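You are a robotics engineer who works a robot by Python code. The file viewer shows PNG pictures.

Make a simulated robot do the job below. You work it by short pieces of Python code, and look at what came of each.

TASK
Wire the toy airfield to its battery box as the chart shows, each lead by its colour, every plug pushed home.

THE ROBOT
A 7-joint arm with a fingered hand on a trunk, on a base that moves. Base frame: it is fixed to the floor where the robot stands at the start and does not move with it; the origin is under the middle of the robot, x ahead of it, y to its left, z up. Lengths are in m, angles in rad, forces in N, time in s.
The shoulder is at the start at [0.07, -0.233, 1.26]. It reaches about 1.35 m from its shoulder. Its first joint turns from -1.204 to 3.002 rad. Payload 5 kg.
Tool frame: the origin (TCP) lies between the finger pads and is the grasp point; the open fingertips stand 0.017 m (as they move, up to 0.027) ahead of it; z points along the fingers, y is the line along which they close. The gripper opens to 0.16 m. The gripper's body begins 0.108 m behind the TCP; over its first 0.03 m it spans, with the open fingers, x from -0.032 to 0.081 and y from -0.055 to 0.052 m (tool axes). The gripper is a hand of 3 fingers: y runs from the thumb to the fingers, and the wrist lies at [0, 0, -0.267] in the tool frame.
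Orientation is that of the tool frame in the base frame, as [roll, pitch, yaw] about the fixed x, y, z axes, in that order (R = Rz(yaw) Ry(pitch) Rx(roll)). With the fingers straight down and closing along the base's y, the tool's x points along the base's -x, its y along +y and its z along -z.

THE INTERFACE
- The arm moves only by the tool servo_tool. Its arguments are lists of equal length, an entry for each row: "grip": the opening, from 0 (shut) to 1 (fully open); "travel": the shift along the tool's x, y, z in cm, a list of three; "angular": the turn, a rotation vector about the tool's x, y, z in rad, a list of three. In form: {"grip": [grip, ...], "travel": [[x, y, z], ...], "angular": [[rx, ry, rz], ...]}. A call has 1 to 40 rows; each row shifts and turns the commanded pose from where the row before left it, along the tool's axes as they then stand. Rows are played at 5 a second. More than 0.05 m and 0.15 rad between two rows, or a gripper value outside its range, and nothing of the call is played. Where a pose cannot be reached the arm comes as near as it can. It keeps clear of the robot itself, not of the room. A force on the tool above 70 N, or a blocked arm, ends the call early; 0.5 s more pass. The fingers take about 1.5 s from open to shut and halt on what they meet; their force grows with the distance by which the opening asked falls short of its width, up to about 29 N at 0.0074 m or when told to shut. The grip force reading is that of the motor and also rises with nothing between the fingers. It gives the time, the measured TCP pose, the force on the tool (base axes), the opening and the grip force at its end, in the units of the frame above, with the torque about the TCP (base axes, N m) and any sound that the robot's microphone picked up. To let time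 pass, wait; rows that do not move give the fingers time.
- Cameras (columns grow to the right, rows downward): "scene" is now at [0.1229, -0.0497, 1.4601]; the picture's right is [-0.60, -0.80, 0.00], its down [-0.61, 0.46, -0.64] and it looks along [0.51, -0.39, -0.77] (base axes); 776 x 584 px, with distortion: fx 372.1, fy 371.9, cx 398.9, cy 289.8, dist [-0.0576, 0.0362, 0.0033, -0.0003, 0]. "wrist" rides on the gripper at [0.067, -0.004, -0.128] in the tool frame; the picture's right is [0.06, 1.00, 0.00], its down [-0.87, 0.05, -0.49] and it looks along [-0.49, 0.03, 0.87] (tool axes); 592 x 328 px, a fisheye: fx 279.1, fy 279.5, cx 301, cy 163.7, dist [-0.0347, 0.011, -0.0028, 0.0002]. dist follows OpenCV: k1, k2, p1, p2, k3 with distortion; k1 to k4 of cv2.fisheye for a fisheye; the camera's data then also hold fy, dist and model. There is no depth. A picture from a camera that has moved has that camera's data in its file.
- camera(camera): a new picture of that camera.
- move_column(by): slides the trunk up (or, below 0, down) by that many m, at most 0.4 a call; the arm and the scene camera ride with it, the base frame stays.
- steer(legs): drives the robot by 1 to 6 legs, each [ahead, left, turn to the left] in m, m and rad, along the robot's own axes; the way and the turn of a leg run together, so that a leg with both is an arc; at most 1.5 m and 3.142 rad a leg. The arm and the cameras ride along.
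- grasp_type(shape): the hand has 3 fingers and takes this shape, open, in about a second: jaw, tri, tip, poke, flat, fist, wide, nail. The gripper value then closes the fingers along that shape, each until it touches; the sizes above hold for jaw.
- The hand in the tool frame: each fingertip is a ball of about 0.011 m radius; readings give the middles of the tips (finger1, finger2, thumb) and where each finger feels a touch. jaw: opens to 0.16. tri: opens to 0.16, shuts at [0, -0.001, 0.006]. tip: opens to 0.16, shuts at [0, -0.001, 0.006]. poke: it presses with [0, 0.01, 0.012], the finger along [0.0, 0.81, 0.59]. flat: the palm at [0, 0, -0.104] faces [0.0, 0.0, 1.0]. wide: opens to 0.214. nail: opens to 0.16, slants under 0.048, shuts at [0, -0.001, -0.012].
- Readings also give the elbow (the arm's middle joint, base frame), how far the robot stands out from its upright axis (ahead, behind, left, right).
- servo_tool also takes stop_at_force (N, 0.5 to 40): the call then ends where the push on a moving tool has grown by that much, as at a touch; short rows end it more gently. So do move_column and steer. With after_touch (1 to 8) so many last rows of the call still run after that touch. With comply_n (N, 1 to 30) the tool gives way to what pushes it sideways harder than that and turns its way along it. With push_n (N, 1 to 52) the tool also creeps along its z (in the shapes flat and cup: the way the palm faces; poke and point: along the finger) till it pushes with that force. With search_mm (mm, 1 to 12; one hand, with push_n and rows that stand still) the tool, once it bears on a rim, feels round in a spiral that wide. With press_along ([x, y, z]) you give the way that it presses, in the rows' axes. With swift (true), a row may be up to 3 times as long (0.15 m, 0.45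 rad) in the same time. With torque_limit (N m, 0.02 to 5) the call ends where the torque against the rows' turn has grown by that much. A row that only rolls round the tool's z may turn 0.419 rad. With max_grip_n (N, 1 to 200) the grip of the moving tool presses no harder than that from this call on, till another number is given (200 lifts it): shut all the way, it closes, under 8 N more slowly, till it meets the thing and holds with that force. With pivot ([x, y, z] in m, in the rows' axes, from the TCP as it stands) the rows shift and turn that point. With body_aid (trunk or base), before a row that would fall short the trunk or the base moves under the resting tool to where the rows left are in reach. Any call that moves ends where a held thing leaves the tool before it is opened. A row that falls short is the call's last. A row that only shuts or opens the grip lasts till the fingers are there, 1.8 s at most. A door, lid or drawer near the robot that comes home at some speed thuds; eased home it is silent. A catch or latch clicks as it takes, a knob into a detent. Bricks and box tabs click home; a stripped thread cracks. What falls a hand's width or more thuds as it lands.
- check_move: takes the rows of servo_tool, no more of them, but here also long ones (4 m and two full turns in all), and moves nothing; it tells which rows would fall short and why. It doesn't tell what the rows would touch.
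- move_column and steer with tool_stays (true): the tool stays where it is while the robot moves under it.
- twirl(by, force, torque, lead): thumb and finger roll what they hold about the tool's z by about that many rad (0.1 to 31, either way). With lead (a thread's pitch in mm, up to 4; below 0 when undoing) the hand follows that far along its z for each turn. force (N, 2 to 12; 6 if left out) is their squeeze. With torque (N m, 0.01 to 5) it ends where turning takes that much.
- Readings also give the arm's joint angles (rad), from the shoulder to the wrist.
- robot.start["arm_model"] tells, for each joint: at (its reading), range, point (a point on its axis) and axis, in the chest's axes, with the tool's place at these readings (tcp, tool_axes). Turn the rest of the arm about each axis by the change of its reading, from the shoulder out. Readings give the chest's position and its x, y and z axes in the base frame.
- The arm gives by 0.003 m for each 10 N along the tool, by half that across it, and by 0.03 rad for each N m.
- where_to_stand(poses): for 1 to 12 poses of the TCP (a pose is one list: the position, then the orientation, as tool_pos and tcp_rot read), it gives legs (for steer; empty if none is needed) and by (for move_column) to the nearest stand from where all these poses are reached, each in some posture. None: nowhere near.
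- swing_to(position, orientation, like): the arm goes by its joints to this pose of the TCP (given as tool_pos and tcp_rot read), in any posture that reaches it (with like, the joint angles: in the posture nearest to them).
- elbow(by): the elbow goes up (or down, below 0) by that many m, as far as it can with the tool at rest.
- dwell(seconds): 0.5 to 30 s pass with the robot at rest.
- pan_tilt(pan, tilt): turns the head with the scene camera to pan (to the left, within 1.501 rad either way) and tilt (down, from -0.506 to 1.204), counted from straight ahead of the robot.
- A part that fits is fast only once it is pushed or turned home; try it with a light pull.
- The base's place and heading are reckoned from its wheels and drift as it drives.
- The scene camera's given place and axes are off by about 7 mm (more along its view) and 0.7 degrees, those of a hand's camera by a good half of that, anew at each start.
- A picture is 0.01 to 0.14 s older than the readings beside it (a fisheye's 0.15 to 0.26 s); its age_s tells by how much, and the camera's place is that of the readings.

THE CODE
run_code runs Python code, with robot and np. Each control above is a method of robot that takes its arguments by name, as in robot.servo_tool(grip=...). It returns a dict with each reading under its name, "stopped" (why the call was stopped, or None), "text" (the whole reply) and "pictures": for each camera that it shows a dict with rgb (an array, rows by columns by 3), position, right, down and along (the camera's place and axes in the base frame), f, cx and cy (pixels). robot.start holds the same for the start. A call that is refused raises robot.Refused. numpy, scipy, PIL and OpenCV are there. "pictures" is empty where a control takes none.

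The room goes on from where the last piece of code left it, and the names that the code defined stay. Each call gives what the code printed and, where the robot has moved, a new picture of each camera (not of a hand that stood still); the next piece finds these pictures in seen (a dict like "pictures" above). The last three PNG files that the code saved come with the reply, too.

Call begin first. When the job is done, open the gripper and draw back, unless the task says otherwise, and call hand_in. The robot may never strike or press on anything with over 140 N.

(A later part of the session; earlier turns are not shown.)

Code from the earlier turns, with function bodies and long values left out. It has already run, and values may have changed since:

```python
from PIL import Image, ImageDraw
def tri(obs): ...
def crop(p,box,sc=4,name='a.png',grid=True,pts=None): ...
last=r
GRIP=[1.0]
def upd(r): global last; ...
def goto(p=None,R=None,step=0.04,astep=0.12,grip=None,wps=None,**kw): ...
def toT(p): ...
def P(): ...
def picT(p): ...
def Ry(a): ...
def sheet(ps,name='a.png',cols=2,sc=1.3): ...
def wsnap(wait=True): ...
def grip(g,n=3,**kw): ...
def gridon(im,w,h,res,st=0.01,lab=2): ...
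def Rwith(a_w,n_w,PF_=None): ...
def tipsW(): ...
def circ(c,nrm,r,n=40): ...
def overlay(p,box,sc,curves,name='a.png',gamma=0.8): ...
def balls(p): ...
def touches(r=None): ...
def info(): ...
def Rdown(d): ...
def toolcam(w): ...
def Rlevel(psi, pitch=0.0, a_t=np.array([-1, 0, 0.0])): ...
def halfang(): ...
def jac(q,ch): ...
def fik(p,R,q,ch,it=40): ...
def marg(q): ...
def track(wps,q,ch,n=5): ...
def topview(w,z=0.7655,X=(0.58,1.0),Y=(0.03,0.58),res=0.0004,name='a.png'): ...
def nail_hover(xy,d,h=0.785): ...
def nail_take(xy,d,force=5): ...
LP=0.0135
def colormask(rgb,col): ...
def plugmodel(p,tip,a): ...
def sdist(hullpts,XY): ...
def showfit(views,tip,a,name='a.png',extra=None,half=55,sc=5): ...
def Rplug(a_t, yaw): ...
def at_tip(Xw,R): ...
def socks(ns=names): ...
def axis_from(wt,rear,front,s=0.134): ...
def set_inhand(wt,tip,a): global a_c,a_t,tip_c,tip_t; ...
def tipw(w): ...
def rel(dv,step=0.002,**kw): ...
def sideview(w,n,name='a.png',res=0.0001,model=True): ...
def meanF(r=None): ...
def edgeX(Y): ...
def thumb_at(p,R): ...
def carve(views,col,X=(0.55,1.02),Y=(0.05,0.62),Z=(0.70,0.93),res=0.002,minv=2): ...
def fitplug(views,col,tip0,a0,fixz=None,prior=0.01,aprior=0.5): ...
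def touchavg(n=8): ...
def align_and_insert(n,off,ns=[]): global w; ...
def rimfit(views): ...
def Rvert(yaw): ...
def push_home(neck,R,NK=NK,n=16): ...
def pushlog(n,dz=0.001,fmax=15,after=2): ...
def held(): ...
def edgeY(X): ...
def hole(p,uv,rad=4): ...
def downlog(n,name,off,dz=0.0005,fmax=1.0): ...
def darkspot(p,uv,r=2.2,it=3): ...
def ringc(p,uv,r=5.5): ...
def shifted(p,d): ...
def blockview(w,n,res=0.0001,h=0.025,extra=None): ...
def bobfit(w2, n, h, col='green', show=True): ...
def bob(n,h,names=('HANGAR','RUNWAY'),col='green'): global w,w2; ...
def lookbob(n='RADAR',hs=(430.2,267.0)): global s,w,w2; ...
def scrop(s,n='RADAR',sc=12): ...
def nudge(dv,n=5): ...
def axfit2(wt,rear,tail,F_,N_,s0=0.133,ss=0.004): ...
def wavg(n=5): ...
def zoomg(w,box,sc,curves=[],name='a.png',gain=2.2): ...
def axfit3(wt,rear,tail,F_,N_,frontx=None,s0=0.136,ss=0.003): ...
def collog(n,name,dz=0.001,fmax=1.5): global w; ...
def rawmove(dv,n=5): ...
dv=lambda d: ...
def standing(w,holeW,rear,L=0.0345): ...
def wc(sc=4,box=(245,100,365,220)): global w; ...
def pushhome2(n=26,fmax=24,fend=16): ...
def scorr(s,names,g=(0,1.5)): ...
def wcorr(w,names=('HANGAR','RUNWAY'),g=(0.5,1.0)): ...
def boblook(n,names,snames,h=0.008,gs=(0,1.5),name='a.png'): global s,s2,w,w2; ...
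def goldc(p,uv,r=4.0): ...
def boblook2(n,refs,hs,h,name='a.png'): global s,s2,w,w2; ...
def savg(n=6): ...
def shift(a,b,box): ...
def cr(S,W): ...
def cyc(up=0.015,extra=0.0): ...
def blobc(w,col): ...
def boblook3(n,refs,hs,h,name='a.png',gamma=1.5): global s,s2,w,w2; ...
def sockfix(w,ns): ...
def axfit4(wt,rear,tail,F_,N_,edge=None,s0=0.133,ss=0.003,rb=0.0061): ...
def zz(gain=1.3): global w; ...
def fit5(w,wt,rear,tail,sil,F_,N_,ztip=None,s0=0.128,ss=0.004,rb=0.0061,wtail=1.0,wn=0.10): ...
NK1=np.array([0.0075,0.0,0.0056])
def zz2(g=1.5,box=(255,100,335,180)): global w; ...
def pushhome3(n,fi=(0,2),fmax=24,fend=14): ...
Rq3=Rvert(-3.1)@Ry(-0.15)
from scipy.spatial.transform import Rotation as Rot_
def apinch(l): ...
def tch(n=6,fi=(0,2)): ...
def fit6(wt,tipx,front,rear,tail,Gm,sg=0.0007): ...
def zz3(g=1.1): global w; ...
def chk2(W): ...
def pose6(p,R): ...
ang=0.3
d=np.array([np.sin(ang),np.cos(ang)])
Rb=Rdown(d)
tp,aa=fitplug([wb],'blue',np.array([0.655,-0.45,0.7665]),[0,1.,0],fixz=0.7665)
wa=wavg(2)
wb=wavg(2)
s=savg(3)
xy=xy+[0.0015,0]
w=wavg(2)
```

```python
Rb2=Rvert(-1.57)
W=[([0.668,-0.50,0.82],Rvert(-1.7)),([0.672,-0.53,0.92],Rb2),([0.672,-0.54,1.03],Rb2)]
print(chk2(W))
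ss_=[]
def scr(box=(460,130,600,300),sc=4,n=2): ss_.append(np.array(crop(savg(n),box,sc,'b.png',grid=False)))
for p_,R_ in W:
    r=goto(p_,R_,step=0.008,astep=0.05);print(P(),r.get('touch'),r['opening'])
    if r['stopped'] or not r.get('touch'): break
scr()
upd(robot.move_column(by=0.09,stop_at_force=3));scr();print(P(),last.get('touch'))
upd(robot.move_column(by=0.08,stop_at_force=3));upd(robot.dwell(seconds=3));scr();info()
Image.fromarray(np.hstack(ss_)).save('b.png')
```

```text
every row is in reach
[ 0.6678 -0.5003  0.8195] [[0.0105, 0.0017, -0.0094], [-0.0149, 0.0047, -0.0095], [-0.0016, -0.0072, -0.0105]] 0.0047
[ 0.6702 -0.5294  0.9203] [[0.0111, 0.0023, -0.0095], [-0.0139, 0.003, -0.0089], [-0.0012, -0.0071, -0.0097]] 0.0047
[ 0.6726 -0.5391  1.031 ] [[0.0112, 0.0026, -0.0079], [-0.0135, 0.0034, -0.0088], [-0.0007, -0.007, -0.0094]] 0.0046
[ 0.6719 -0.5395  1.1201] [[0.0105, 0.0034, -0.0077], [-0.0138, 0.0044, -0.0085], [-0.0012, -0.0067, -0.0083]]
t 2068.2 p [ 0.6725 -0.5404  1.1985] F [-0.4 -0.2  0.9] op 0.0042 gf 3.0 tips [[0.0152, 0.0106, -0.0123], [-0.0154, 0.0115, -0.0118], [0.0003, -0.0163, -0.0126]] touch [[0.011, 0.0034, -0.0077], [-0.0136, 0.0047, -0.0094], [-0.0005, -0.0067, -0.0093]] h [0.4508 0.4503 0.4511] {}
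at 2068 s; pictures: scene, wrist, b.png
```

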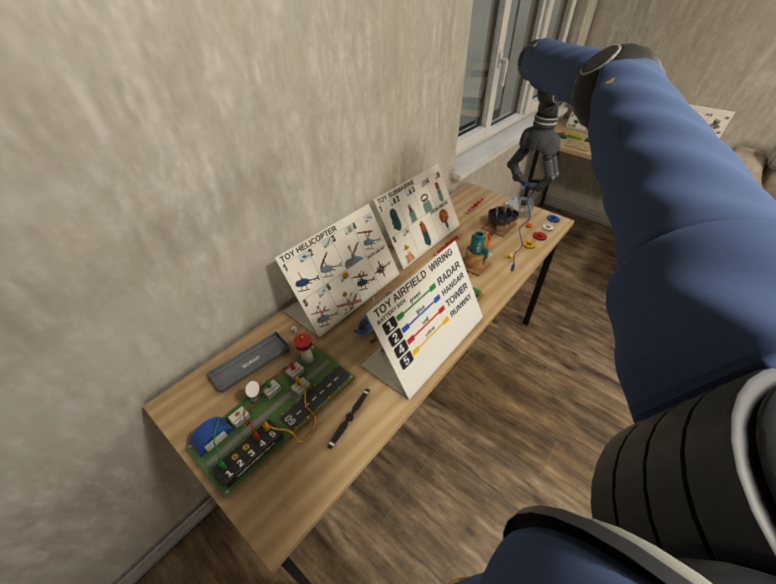

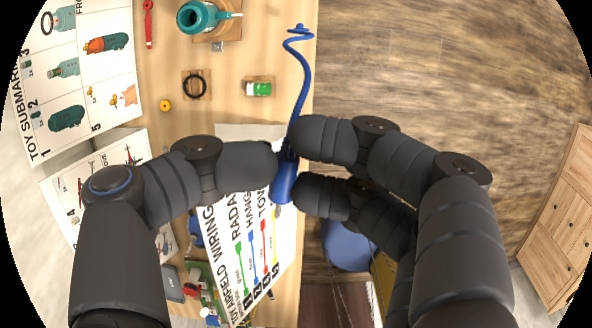

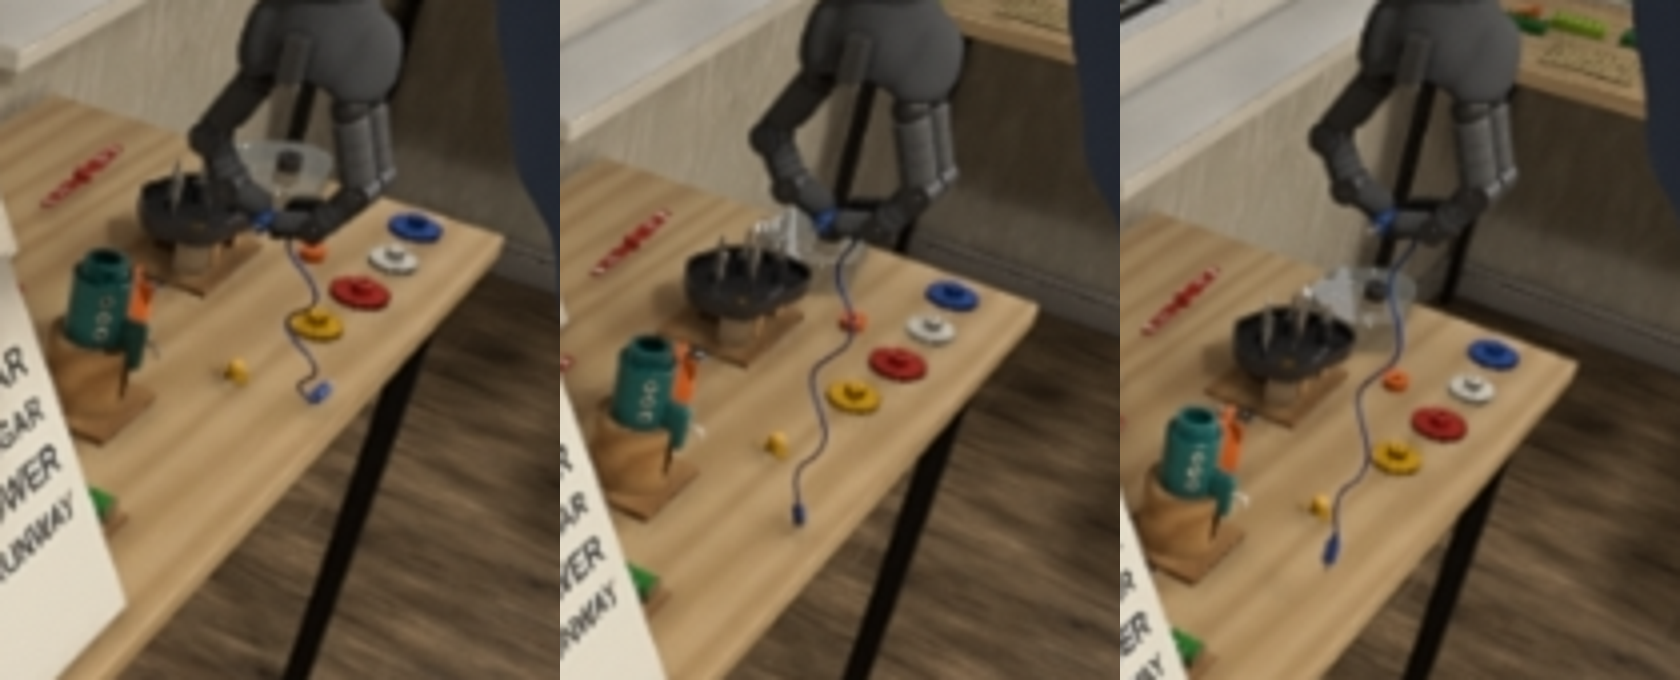

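```python
W=[([0.60,-0.50,1.24],Rvert(-1.57)),([0.585,-0.2,1.26],Rvert(-1.45)),([0.60,0.12,1.27],Rvert(-1.2)),([0.68,0.33,1.27],Rvert(-0.7)),([0.70,0.45,1.27],Rvert(0.0))]
c=chk2(W);print(c)
ss_=[]
if 'every' in c:
  for p_,R_ in W:
    r=goto(p_,R_,step=0.012,astep=0.04);print(P(),r.get('touch'),r['opening'],r['gripper_force'])
    if r['stopped'] or not r.get('touch'): break
upd(robot.pan_tilt(pan=0,tilt=0.85));upd(robot.dwell(seconds=3));info()
```

```text
would fall short: row 2, 3 (row 2: joint 3, 5 at its end (1 is at the shoulder); short by 0.137 m and 0.052 rad; another posture of the arm reaches the last pose; with body_aid the robot looks for a place from which the rows are in reach)
t 2072.6 p [ 0.6725 -0.5404  1.1986] F [-0.4 -1.5 -0.2] op 0.0042 gf 3.8 tips [[0.0152, 0.0106, -0.0123], [-0.0154, 0.0115, -0.0118], [0.0003, -0.0163, -0.0126]] touch [[0.0111, 0.0031, -0.0074], [-0.0139, 0.0039, -0.0081], [-0.0003, -0.007, -0.0088]] h [0.4509 0.4504 0.4512] {}
at 2073 s; pictures: scene, wrist
```

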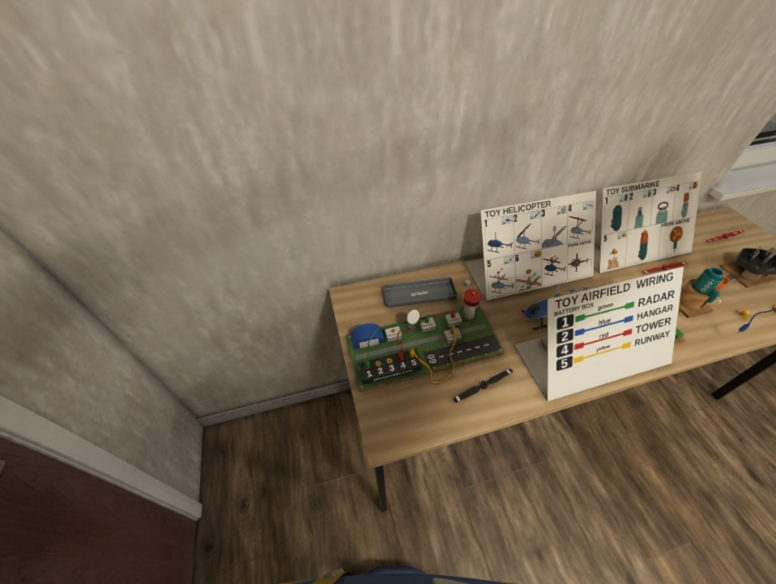

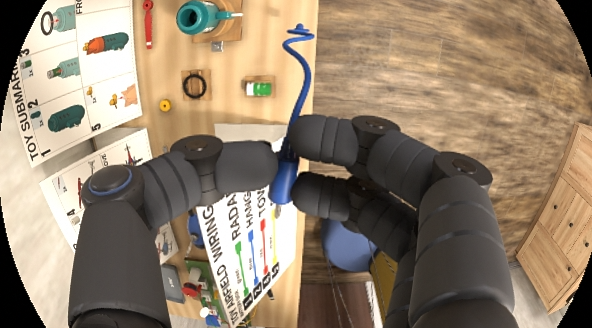

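```python
print(last['joint angles'],toT(last['chest position']))
def tiltR(yaw,p,t):
    v=np.array(p[:2])-np.array([0.19,0.34]);v/=np.linalg.norm(v);ax=np.array([v[1],-v[0],0])
    return Rot_.from_rotvec(ax*t).as_matrix()@Rvert(yaw)
for zz_,t in [(1.20,0),(1.12,0),(1.22,0.2),(1.22,0.35),(1.18,0.2)]:
    PP=[([0.60,-0.50,min(zz_,1.2)],-1.57,t/2),([0.585,-0.2,zz_],-1.45,t),([0.59,0.12,zz_],-1.2,t),([0.595,0.33,zz_],-0.7,t),([0.60,0.42,1.2],-0.3,t),([0.70,0.45,1.22],0.0,t)]
    print(zz_,t,chk2([(p_,tiltR(y_,p_,t_)) for p_,y_,t_ in PP])[:140])
```

```text
[1.81, 0.878, -2.492, 0.443, -1.363, 0.723, -2.258] [0.1791 0.5785 1.5231]
1.2 0 every row is in reach
1.12 0 every row is in reach
1.22 0.2 would fall short: row 4, 5, 6 (row 4: joint 3, 4 at its end (1 is at the shoulder); short by 0.211 m and 0.506 rad; another posture of the a
1.22 0.35 would fall short: row 3, 4, 5, 6 (row 3: joint 3, 4 at its end (1 is at the shoulder); short by 0.07 m and 0.052 rad; another posture of the
1.18 0.2 would fall short: row 4, 5, 6 (row 4: joint 4 at its end (1 is at the shoulder); short by 0.199 m and 0.471 rad; another posture of the arm
at 2073 s; pictures: scene, wrist
```

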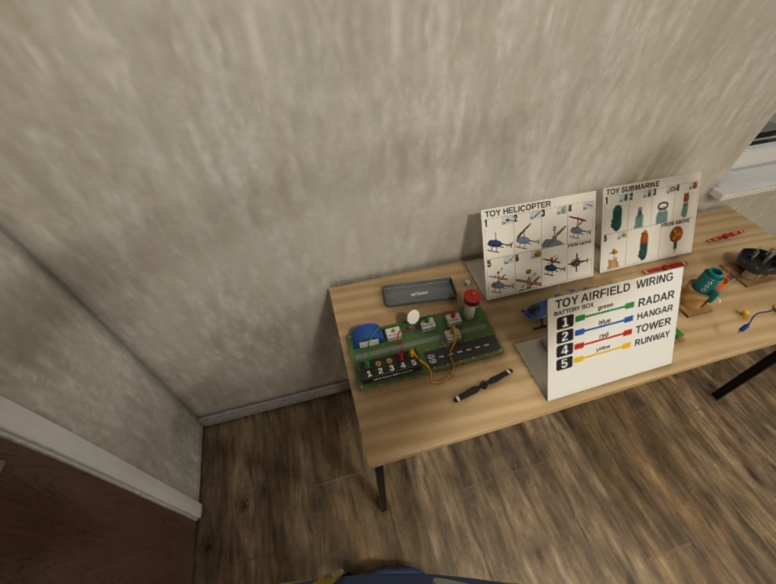

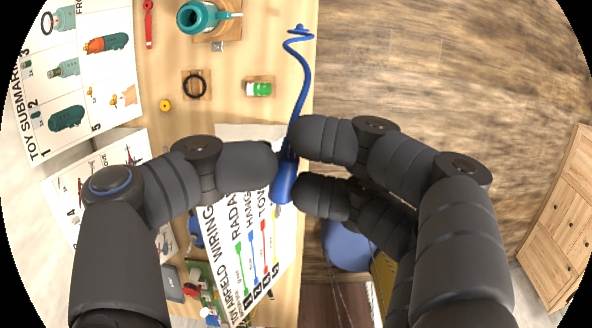

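```python
W=[([0.60,-0.50,1.19],Rvert(-1.57)),([0.585,-0.2,1.19],Rvert(-1.55)),([0.60,0.14,1.19],Rvert(-1.4)),([0.63,0.36,1.19],Rvert(-0.9)),([0.68,0.45,1.20],Rvert(0.0))]
c=chk2(W);print(c)
ss_=[]
if 'every' in c:
  for p_,R_ in W:
    r=goto(p_,R_,step=0.012,astep=0.04);print(P(),r.get('touch'),r['opening'],r['gripper_force'])
    if r['stopped'] or not r.get('touch'): break
upd(robot.dwell(seconds=4));info();print(last['joint angles'])
s=savg(2);crop(s,(280,200,560,480),4,'b.png',grid=False)
```

```text
every row is in reach
[ 0.6009 -0.4998  1.1901] [[0.0109, 0.0021, -0.0043], [-0.0138, 0.0029, -0.0089], [-0.0019, -0.0072, -0.0087]] 0.0043 3.7
[ 0.5839 -0.2002  1.1896] [[0.0096, 0.0031, -0.0023], [-0.0138, 0.0033, -0.0089], [-0.0022, -0.0065, -0.0098]] 0.0043 2.6
[0.5997 0.1409 1.1895] [[0.0098, 0.0025, -0.0032], [-0.0138, 0.0028, -0.0077], [-0.0021, -0.0072, -0.009]] 0.0039 3.7
[0.6289 0.3581 1.1896] [[0.0095, 0.0037, -0.0023], [-0.0137, 0.0034, -0.0075], [-0.0025, -0.0071, -0.0075]] 0.0039 3.5
[0.6812 0.4516 1.1994] [[0.0092, 0.0029, -0.0032], [-0.0134, 0.0027, -0.0074], [-0.0018, -0.0067, -0.0074]] 0.0039 3.8
t 2101.5 p [0.6811 0.4516 1.1995] F [-0.2 -0.1  0.4] op 0.0039 gf 3.7 tips [[0.0152, 0.0106, -0.0123], [-0.0154, 0.0115, -0.0118], [0.0003, -0.0163, -0.0126]] touch [[0.0099, 0.0035, -0.0035], [-0.0137, 0.0021, -0.0081], [-0.0016, -0.0065, -0.0081]] h [0.4518 0.4513 0.4521] {}
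[2.046, 0.326, -2.025, 2.293, -1.066, 0.154, -1.496]
at 2102 s; pictures: scene, wrist, b.png
```

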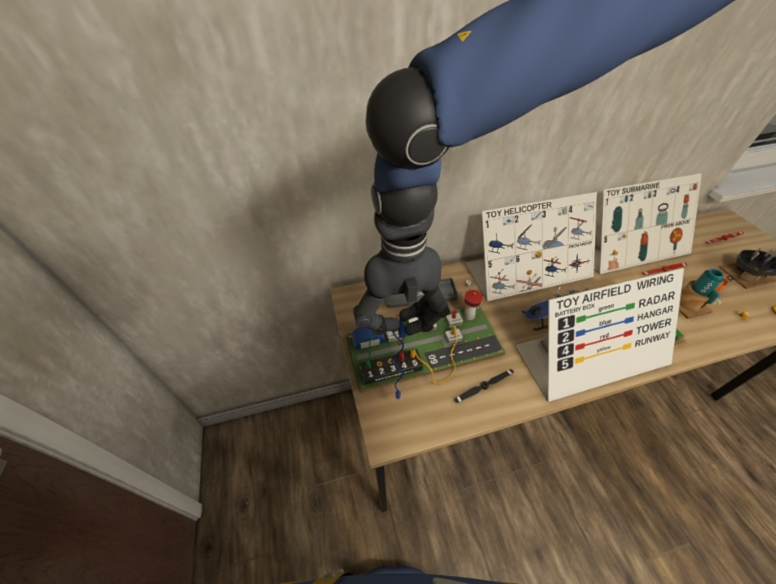

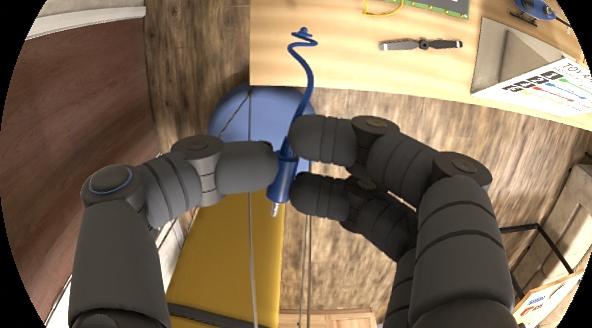

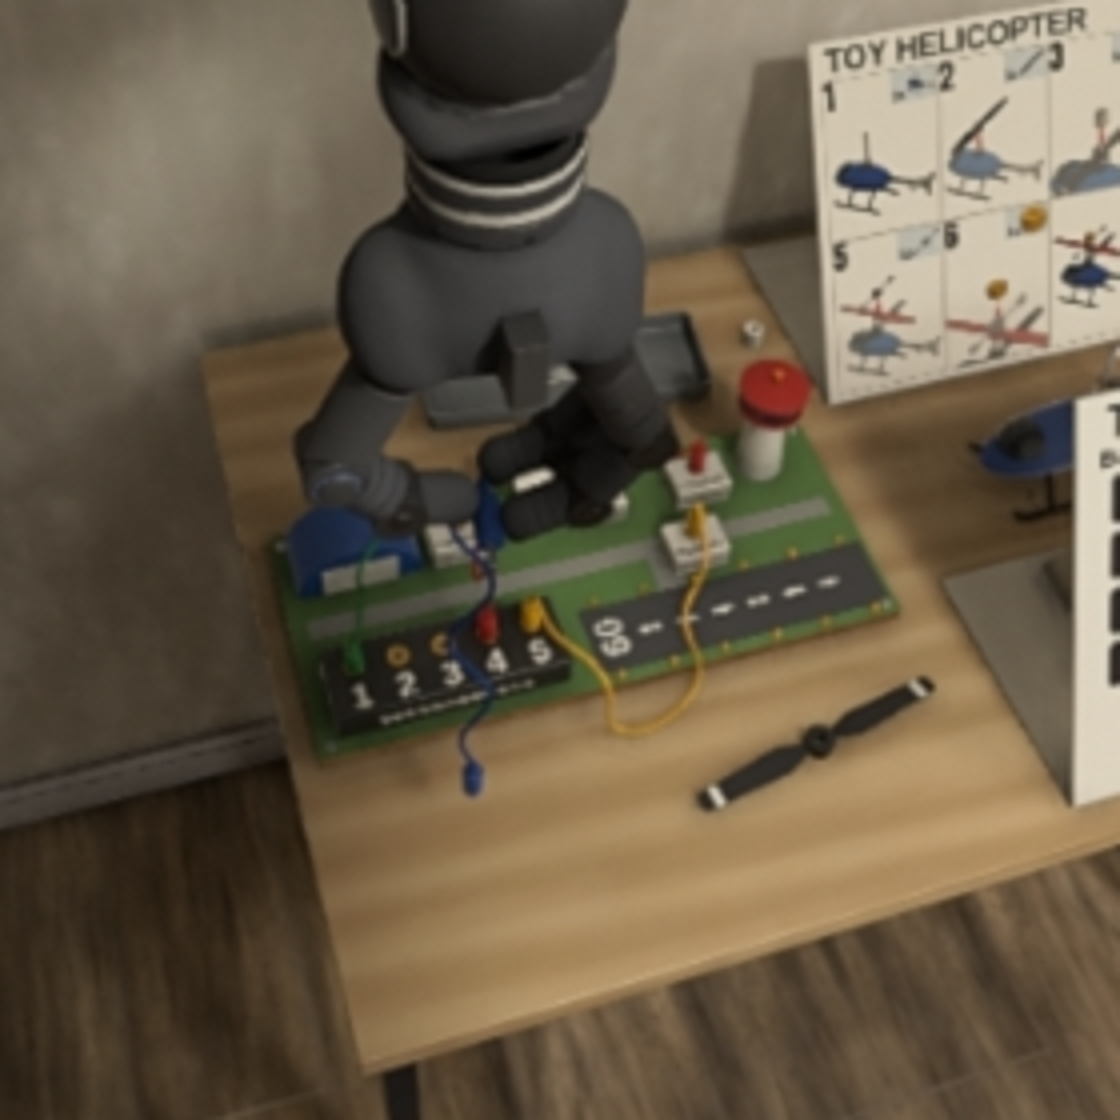

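```python
w=wavg(2)
fp=tri([(picT(s) if False else s,np.array([398.2,394.5])),(w,np.array([303.0,31.0]))]);print(fp)
dvv=fp[0]-P();print(dvv)
tgt=np.array([0.897,0.449]);pz=1.235
W=[([0.74,0.45,1.235],Rvert(0.0)),([tgt[0]-dvv[0],tgt[1]-dvv[1],pz],Rvert(0.0))]
c=chk2(W);print(c)
if 'every' in c:
    for p_,R_ in W: r=goto(p_,R_,step=0.008);print(P(),r.get('touch'))
    upd(robot.dwell(seconds=3))
s=savg(2);crop(s,(300,260,500,420),5,'b.png',grid=False)
```

```text
(array([0.7218, 0.445 , 0.8286]), [array([ 0.7, -0. ]), array([-1. , -0.3])])
[ 0.0407 -0.0066 -0.3709]
every row is in reach
[0.737  0.4515 1.2355] [[0.0101, 0.003, -0.0027], [-0.0136, 0.0022, -0.0079], [-0.0023, -0.0073, -0.0081]]
[0.8572 0.4541 1.2348] [[0.0103, 0.0025, -0.0031], [-0.014, 0.0031, -0.0085], [-0.002, -0.0069, -0.008]]
at 2112 s; pictures: scene, wrist, b.png
```

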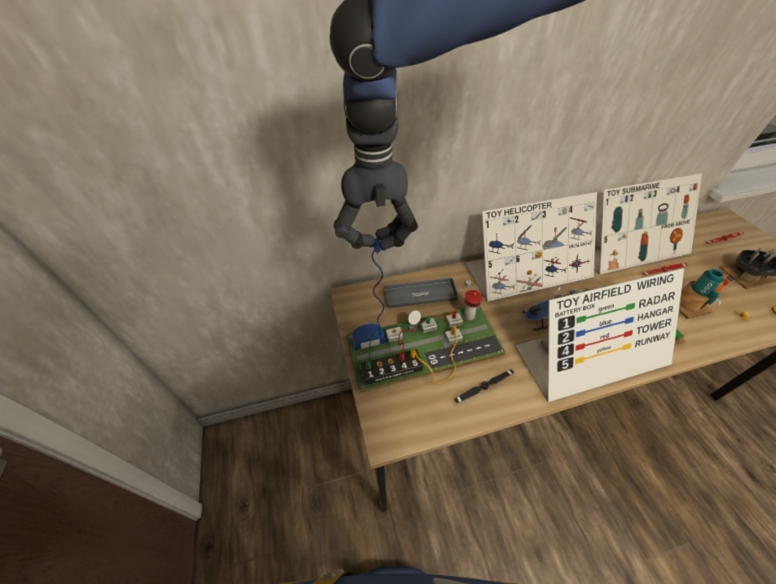

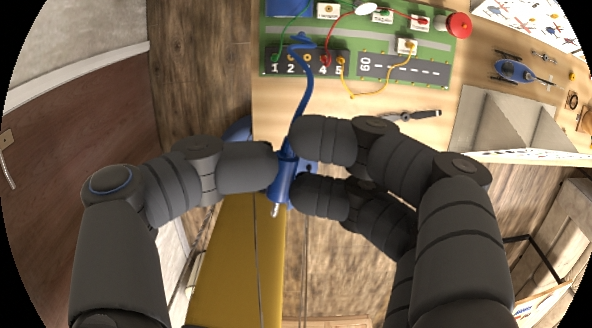

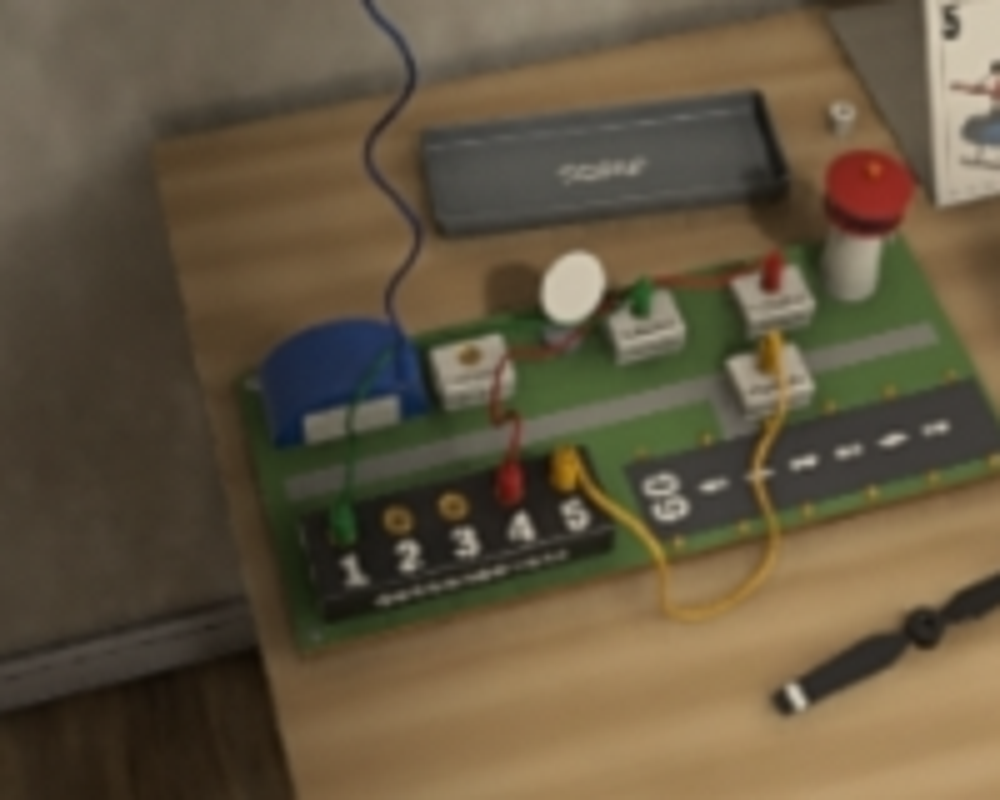

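```python
R0=Rvert(0.0)
W=[([x_,0.454,z_],R0) for x_,z_ in [(0.857,1.165),(0.835,1.125),(0.76,1.07),(0.69,1.0),(0.63,0.92),(0.59,0.84),(0.575,0.79)]]
c=chk2(W);print(c)
ss_=[]
if 'every' in c:
    for i,(p_,R_) in enumerate(W):
        r=goto(p_,R_,step=0.008);print(P(),r.get('touch'),meanF())
        if i in (1,3,6): scr((310,280,470,480),3,1)
        if r['stopped'] or not r.get('touch'): break
Image.fromarray(np.hstack(ss_)).save('b.png')
```

```text
every row is in reach
[0.8584 0.4544 1.1645] [[0.0102, 0.0029, -0.0033], [-0.0144, 0.0029, -0.0078], [-0.0021, -0.0071, -0.008]] [ 0.1  1.  -0.5]
[0.8342 0.454  1.1255] [[0.0102, 0.0029, -0.0028], [-0.0141, 0.0027, -0.0074], [-0.0018, -0.0069, -0.0082]] [ 0.1 -0.  -0.2]
[0.759  0.4527 1.0695] [[0.0104, 0.0032, -0.0028], [-0.0138, 0.0025, -0.0081], [-0.0025, -0.0071, -0.0083]] [-0.3 -0.3  0.5]
[0.6914 0.4546 1.    ] [[0.0105, 0.0033, -0.0036], [-0.0143, 0.0023, -0.0084], [-0.0026, -0.0072, -0.0065]] [-0.3  0.6  0.3]
[0.6293 0.4541 0.92  ] [[0.0102, 0.0035, -0.0026], [-0.0138, 0.003, -0.0078], [-0.0016, -0.007, -0.0074]] [ 0.4 -0.7 -1.5]
[0.5896 0.4538 0.8415] [[0.0098, 0.0033, -0.0033], [-0.0136, 0.0034, -0.0077], [-0.0037, -0.0069, -0.0049]] [-0.1 -0.  -0.5]
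[0.5747 0.4541 0.788 ] [[0.0107, 0.0031, -0.0009], [-0.0138, 0.0035, -0.0068], [-0.0028, -0.0076, -0.0058]] [ 0.1 -0.8  0.2]
at 2130 s; pictures: scene, wrist, b.png
```

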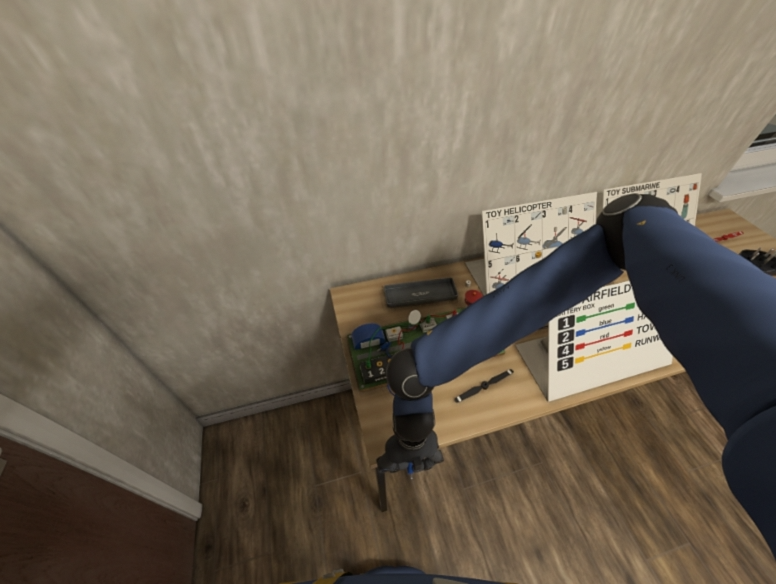

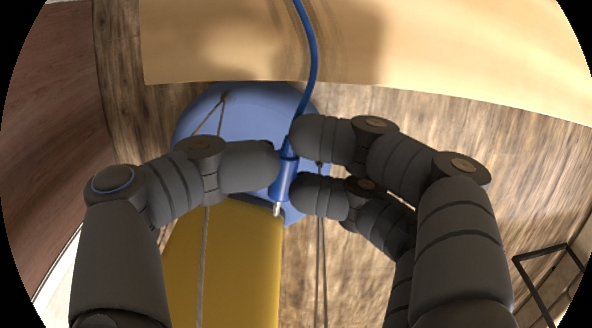

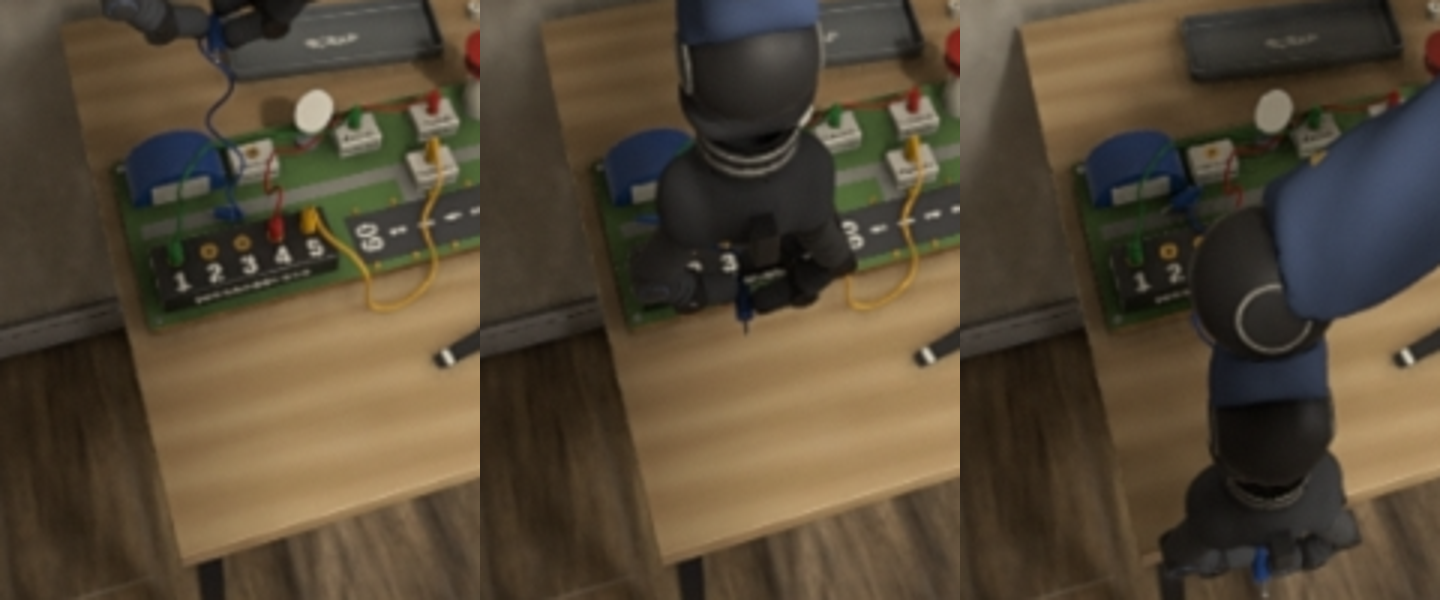

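```python
Rd=Rdown([-1,0])@Ry(0.38);print(Rd.round(2),chk2([([0.562,0.454,0.745],Rd)]))
r=goto([0.562,0.454,0.745],Rd,step=0.006,astep=0.05,stop_at_force=3);info()
w1=wsnap()
grip(0.07,n=4,max_grip_n=200);grip(0.16,n=4);grip(0.4,n=4)
upd(robot.dwell(seconds=2));w2=wsnap()
sheet([w1,w2])
```

```text
[[ 0.93  0.    0.37]
 [ 0.   -1.    0.  ]
 [ 0.37  0.   -0.93]] every row is in reach
t 2132.9 p [0.562  0.4533 0.7451] F [ 0.1  0.5 -1. ] op 0.0019 gf 4.9 tips [[0.0156, 0.0099, -0.0111], [-0.0146, 0.0108, -0.0106], [-0.0005, -0.0154, -0.0136]] touch [[0.0102, 0.0029, -0.0027], [-0.0137, 0.0034, -0.0079], [-0.0031, -0.0057, -0.0057]] h [ 0.0012 -0.0106 -0.0024] {}
at 2141 s; pictures: scene, wrist, a.png
```

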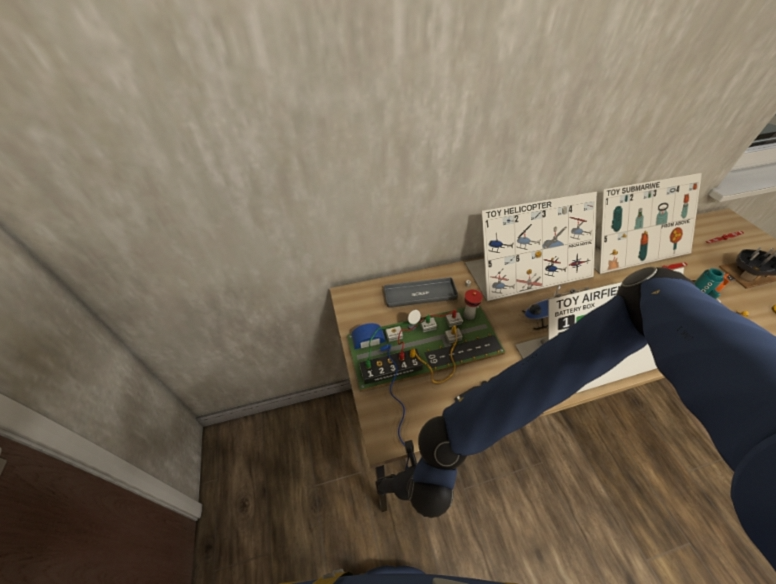

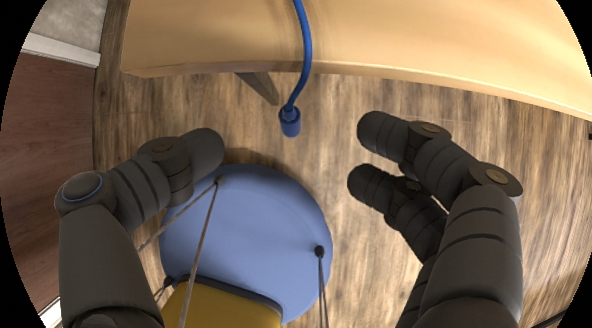

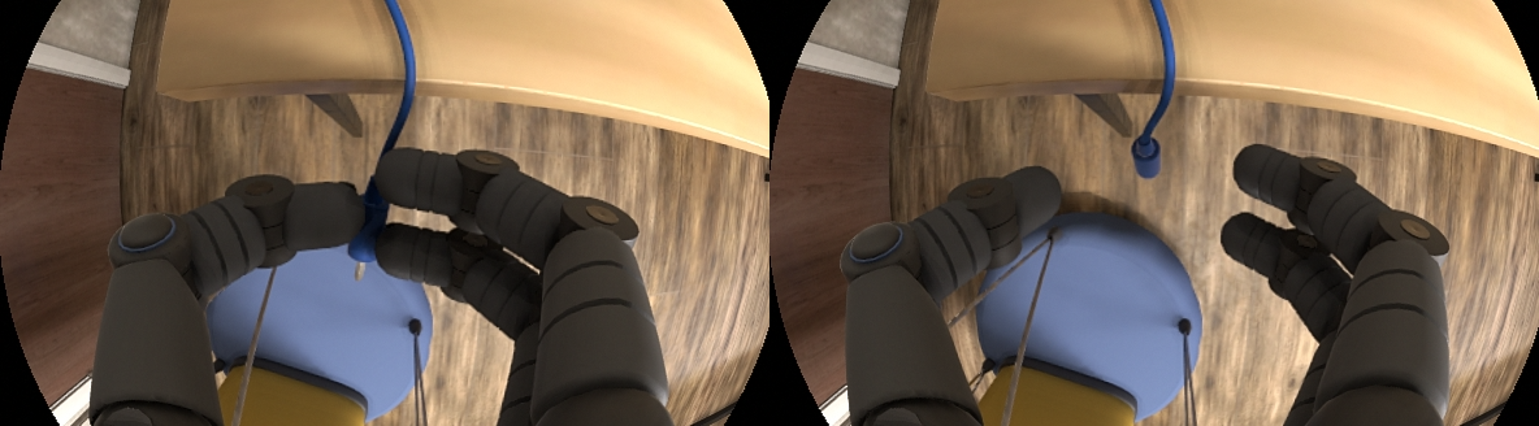

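```python
goto([0.545,0.454,0.83],Rvert(0.0),step=0.02)
upd(robot.grasp_type(shape='tip'));GRIP[0]=1.0
W=[([0.56,0.45,0.87],Rvert(-1.0)),([0.56,0.45,0.87],Rvert(-2.1)),([0.55,0.43,0.85],Rq3)]
print(chk2(W))
goto(wps=W,grip=0.8)
vs=[]
for p_ in [[0.53,0.40,0.785],[0.53,0.51,0.785]]:
    print(chk2([(p_,Rq3)]))
    goto([p_[0],p_[1],0.82],Rq3,step=0.03);goto(p_,Rq3,step=0.02,stop_at_force=4);upd(robot.dwell(seconds=1));vs.append(wavg(3))
sheet(vs)
c=tri([(v,blobc(v,'blue')) for v in vs]);print(c,[blobc(v,'blue') for v in vs])
```

```text
every row is in reach
every row is in reach
every row is in reach
(array([0.5765, 0.4536, 0.7127]), [array([-0.1,  4.8]), array([ 0. , -4.9])]) [array([350., 147.]), array([219., 146.])]
at 2159 s; pictures: scene, wrist, a.png
```

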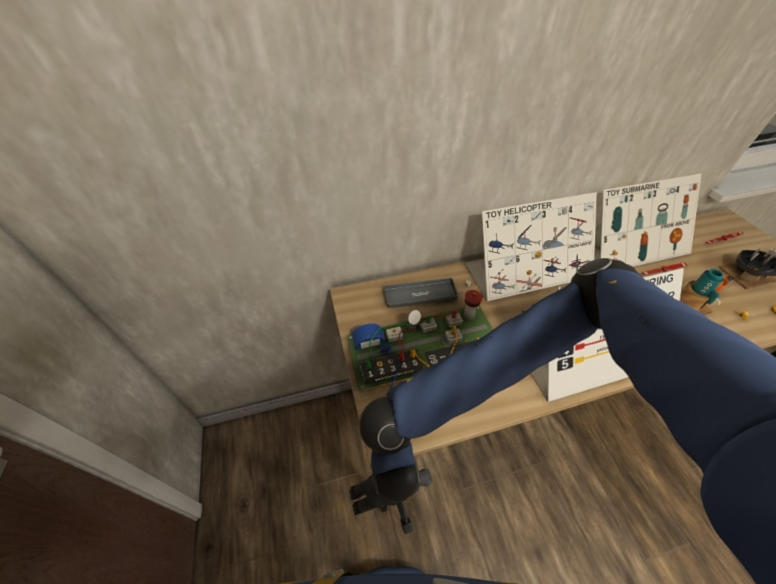

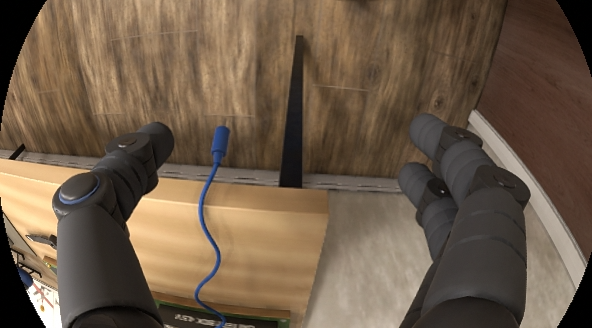

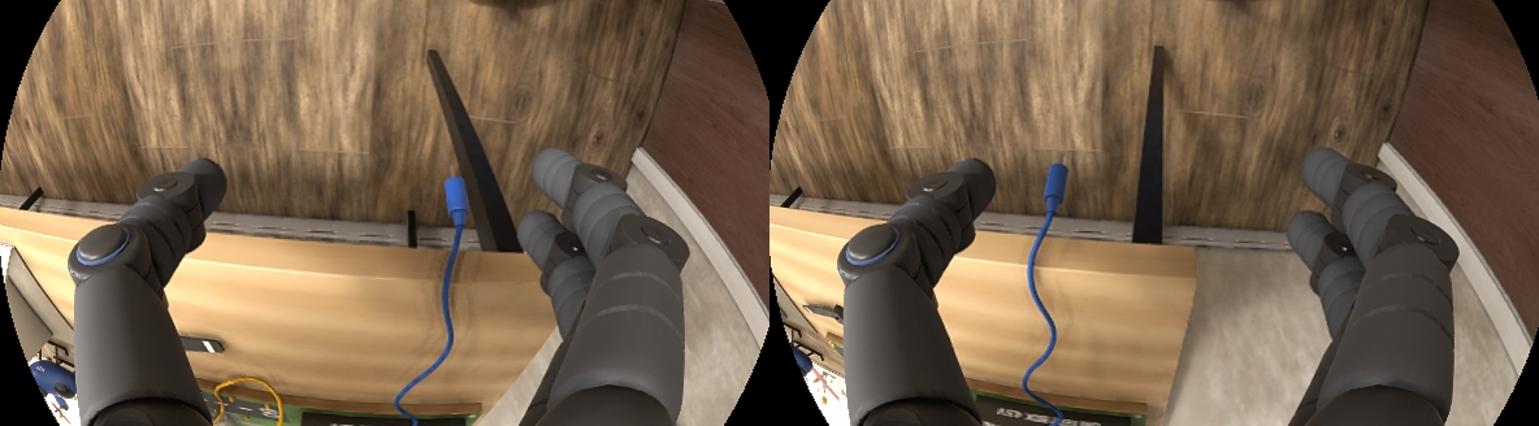

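```python
a0=np.array([-0.35,0,-0.93]);a0/=np.linalg.norm(a0)
c0=tri([(vs[0],np.array([351.,149.])),(vs[1],np.array([220.5,140.]))]);print(c0)
tp,aa=fitplug(vs,'blue',c0[0]+a0*(LP+0.012),a0);print(tp,aa)
showfit(vs,tp,aa,half=40,sc=7)
```

```text
(array([0.5756, 0.4546, 0.7109]), [array([-0.1,  0.8]), array([ 0.1, -0.9])])
[0.57   0.4533 0.6871] [-0.2863 -0.0503 -0.9568]
at 2159 s; pictures: a.png
```

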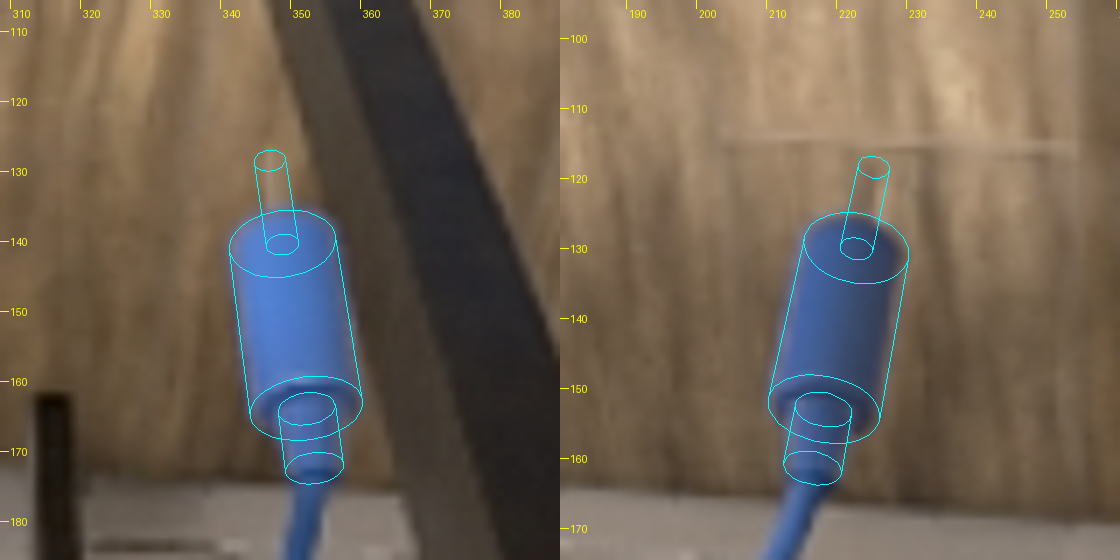

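```python
def Ralign(a_tool,a_w,yaw):
    R=Rplug(a_tool,yaw);a_w=np.array(a_w)/np.linalg.norm(a_w);v=np.cross([0,0,-1.],a_w)
    return Rot_.from_rotvec(v/np.linalg.norm(v)*np.arcsin(np.linalg.norm(v))).as_matrix()@R
def clear(p,R,op=0.0225):
    out=[]
    for x,sg,r in [(-0.015,1,0.0125),(0,-1,0.0145)]:
        pts=np.array([[x,sg*op,0.006],[x,sg*(op+0.022),-0.010],[x,sg*0.06,-0.05],[x,sg*0.04,-0.10]])
        Q=np.vstack([np.linspace(pts[i],pts[i+1],12) for i in range(3)])@R.T+p
        dz=np.maximum(0,np.maximum(0.735-Q[:,2],Q[:,2]-0.76));dx=np.array([edgeX(y) for y in Q[:,1]])-Q[:,0]
        out.append((np.hypot(np.maximum(dx,0),dz)-r).min())
    return np.round(out,4)
G=tp-aa*(LP+0.018);print(G,edgeX(0.455))
for l in (0.35,0.45,0.55):
    for yw in (-3.1,-2.95,-2.8):
        R_=Ralign(apinch(l),aa,yw);p_=G-R_@NK1
        print(l,yw,clear(p_,R_),clear(p_,R_,0.012),R_[:,2].round(2))
```

```text
[0.579  0.4548 0.7172] 0.6050875
0.35 -3.1 [-0.0084  0.0024] [-0.0085  0.0024] [-0.02  0.18 -0.98]
0.35 -2.95 [-0.0033 -0.0077] [-0.0047 -0.0077] [-0.05  0.21 -0.98]
0.35 -2.8 [ 0.0013 -0.0145] [-0.001  -0.0145] [-0.09  0.24 -0.97]
0.45 -3.1 [-0.0068  0.0042] [-0.007   0.0044] [ 0.07  0.23 -0.97]
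0.45 -2.95 [-0.0026 -0.0047] [-0.0039 -0.0047] [ 0.02  0.28 -0.96]
0.45 -2.8 [ 0.0013 -0.0145] [-0.0009 -0.0145] [-0.03  0.32 -0.95]
0.55 -3.1 [-0.0056  0.0053] [-0.0058  0.0055] [ 0.14  0.29 -0.95]
0.55 -2.95 [-0.002  -0.0028] [-0.0032 -0.0024] [ 0.09  0.34 -0.93]
0.55 -2.8 [ 0.0013 -0.013 ] [-0.0008 -0.013 ] [ 0.03  0.39 -0.92]
at 2159 s; pictures: none, as the robot has not moved
```

```python
R2=Rvert(-3.1)@Ry(-0.12)
NK2=np.array([-0.0075,0.0,0.0056])
G=tp-aa*(LP+0.015)
p2=G-R2@NK2;print(p2,clear(p2,R2,0.028))
goto([0.535,0.455,0.77],R2,step=0.03,grip=0.25)
goto(p2+[-0.035,0,0],R2,step=0.015,stop_at_force=3)
goto(p2,R2,step=0.006,stop_at_force=2.5);info()
w=wavg(2)
zoomg(w,(235,105,345,215),7,plugmodel(w,tp,aa)+balls(w),'a.png',1.3)
```

```text
[0.57   0.4544 0.719 ] [0.01   0.0216]
t 2164.6 p [0.5701 0.4553 0.7204] F [-0.5  0.1  0. ] op 0.0404 gf 0.0 tips [[0.0155, 0.0299, 0.006], [-0.0144, 0.0299, 0.0063], [-0.0001, -0.0321, 0.0046]] touch None h [-0.0473 -0.044  -0.0443] {}
at 2165 s; pictures: scene, wrist, a.png
```

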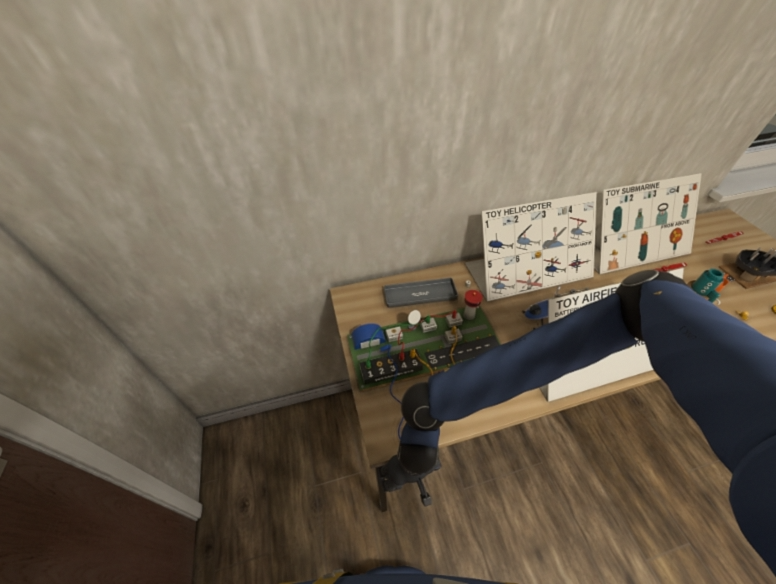

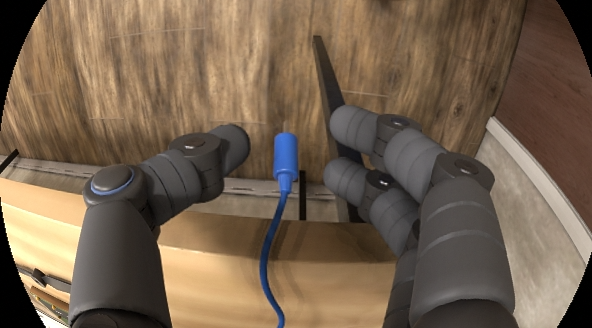

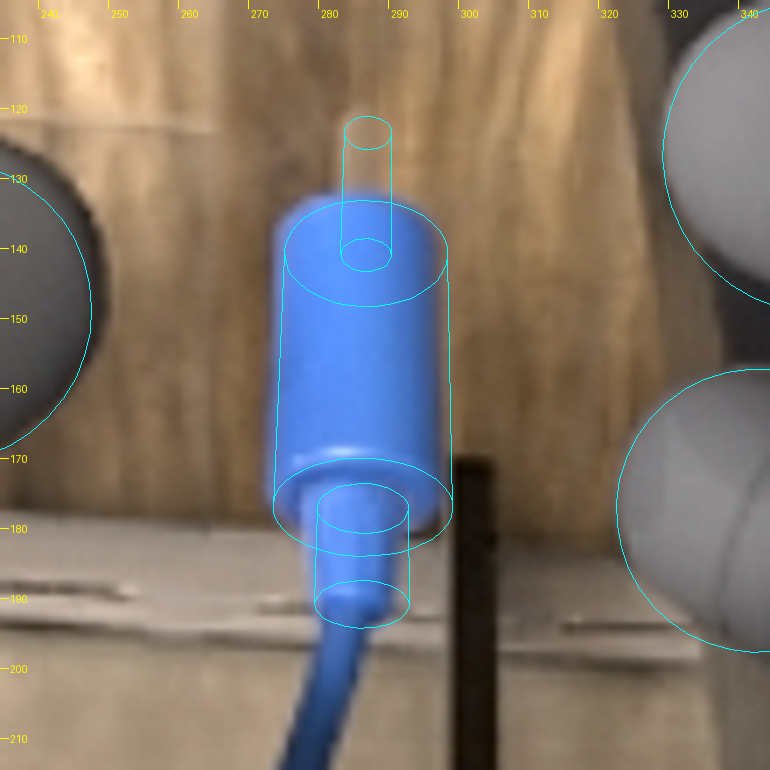

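```python
grip(0.1,n=4,max_grip_n=3);grip(0.0,n=8,max_grip_n=3);info();w1=wsnap()
r=goto(P()+[-0.008,0,-0.036],Rvert(-3.1)@Ry(-0.2),step=0.004,stop_at_force=2.0);info();w2=wsnap()
scr((330,310,450,470),5,2)
grip(0.08,n=4);grip(0.25,n=4);upd(robot.dwell(seconds=2));w3=wavg(2)
sheet([w1,w2,w3])
```

```text
t 2169.3 p [0.5697 0.4552 0.7203] F [-0.1  0.9  0.2] op 0.0031 gf 2.4 tips [[0.0147, 0.01, 0.0054], [-0.0147, 0.0158, 0.0069], [0.0001, -0.0132, 0.0046]] touch [None, [-0.0115, 0.0078, 0.0051], [-0.0046, -0.0048, 0.007]] h [-0.0468 -0.0447 -0.0443] {}
t 2172.3 p [0.5611 0.4525 0.6835] F [ 0.7  0.6 -0.4] op 0.0032 gf 3.2 tips [[0.0147, 0.01, 0.0054], [-0.0149, 0.0148, 0.0074], [0.0001, -0.0132, 0.0046]] touch [None, [-0.0115, 0.0066, 0.0045], [-0.0054, -0.0034, 0.0066]] h [-0.0847 -0.0811 -0.0809] {}
at 2178 s; pictures: scene, wrist, b.png, a.png
```

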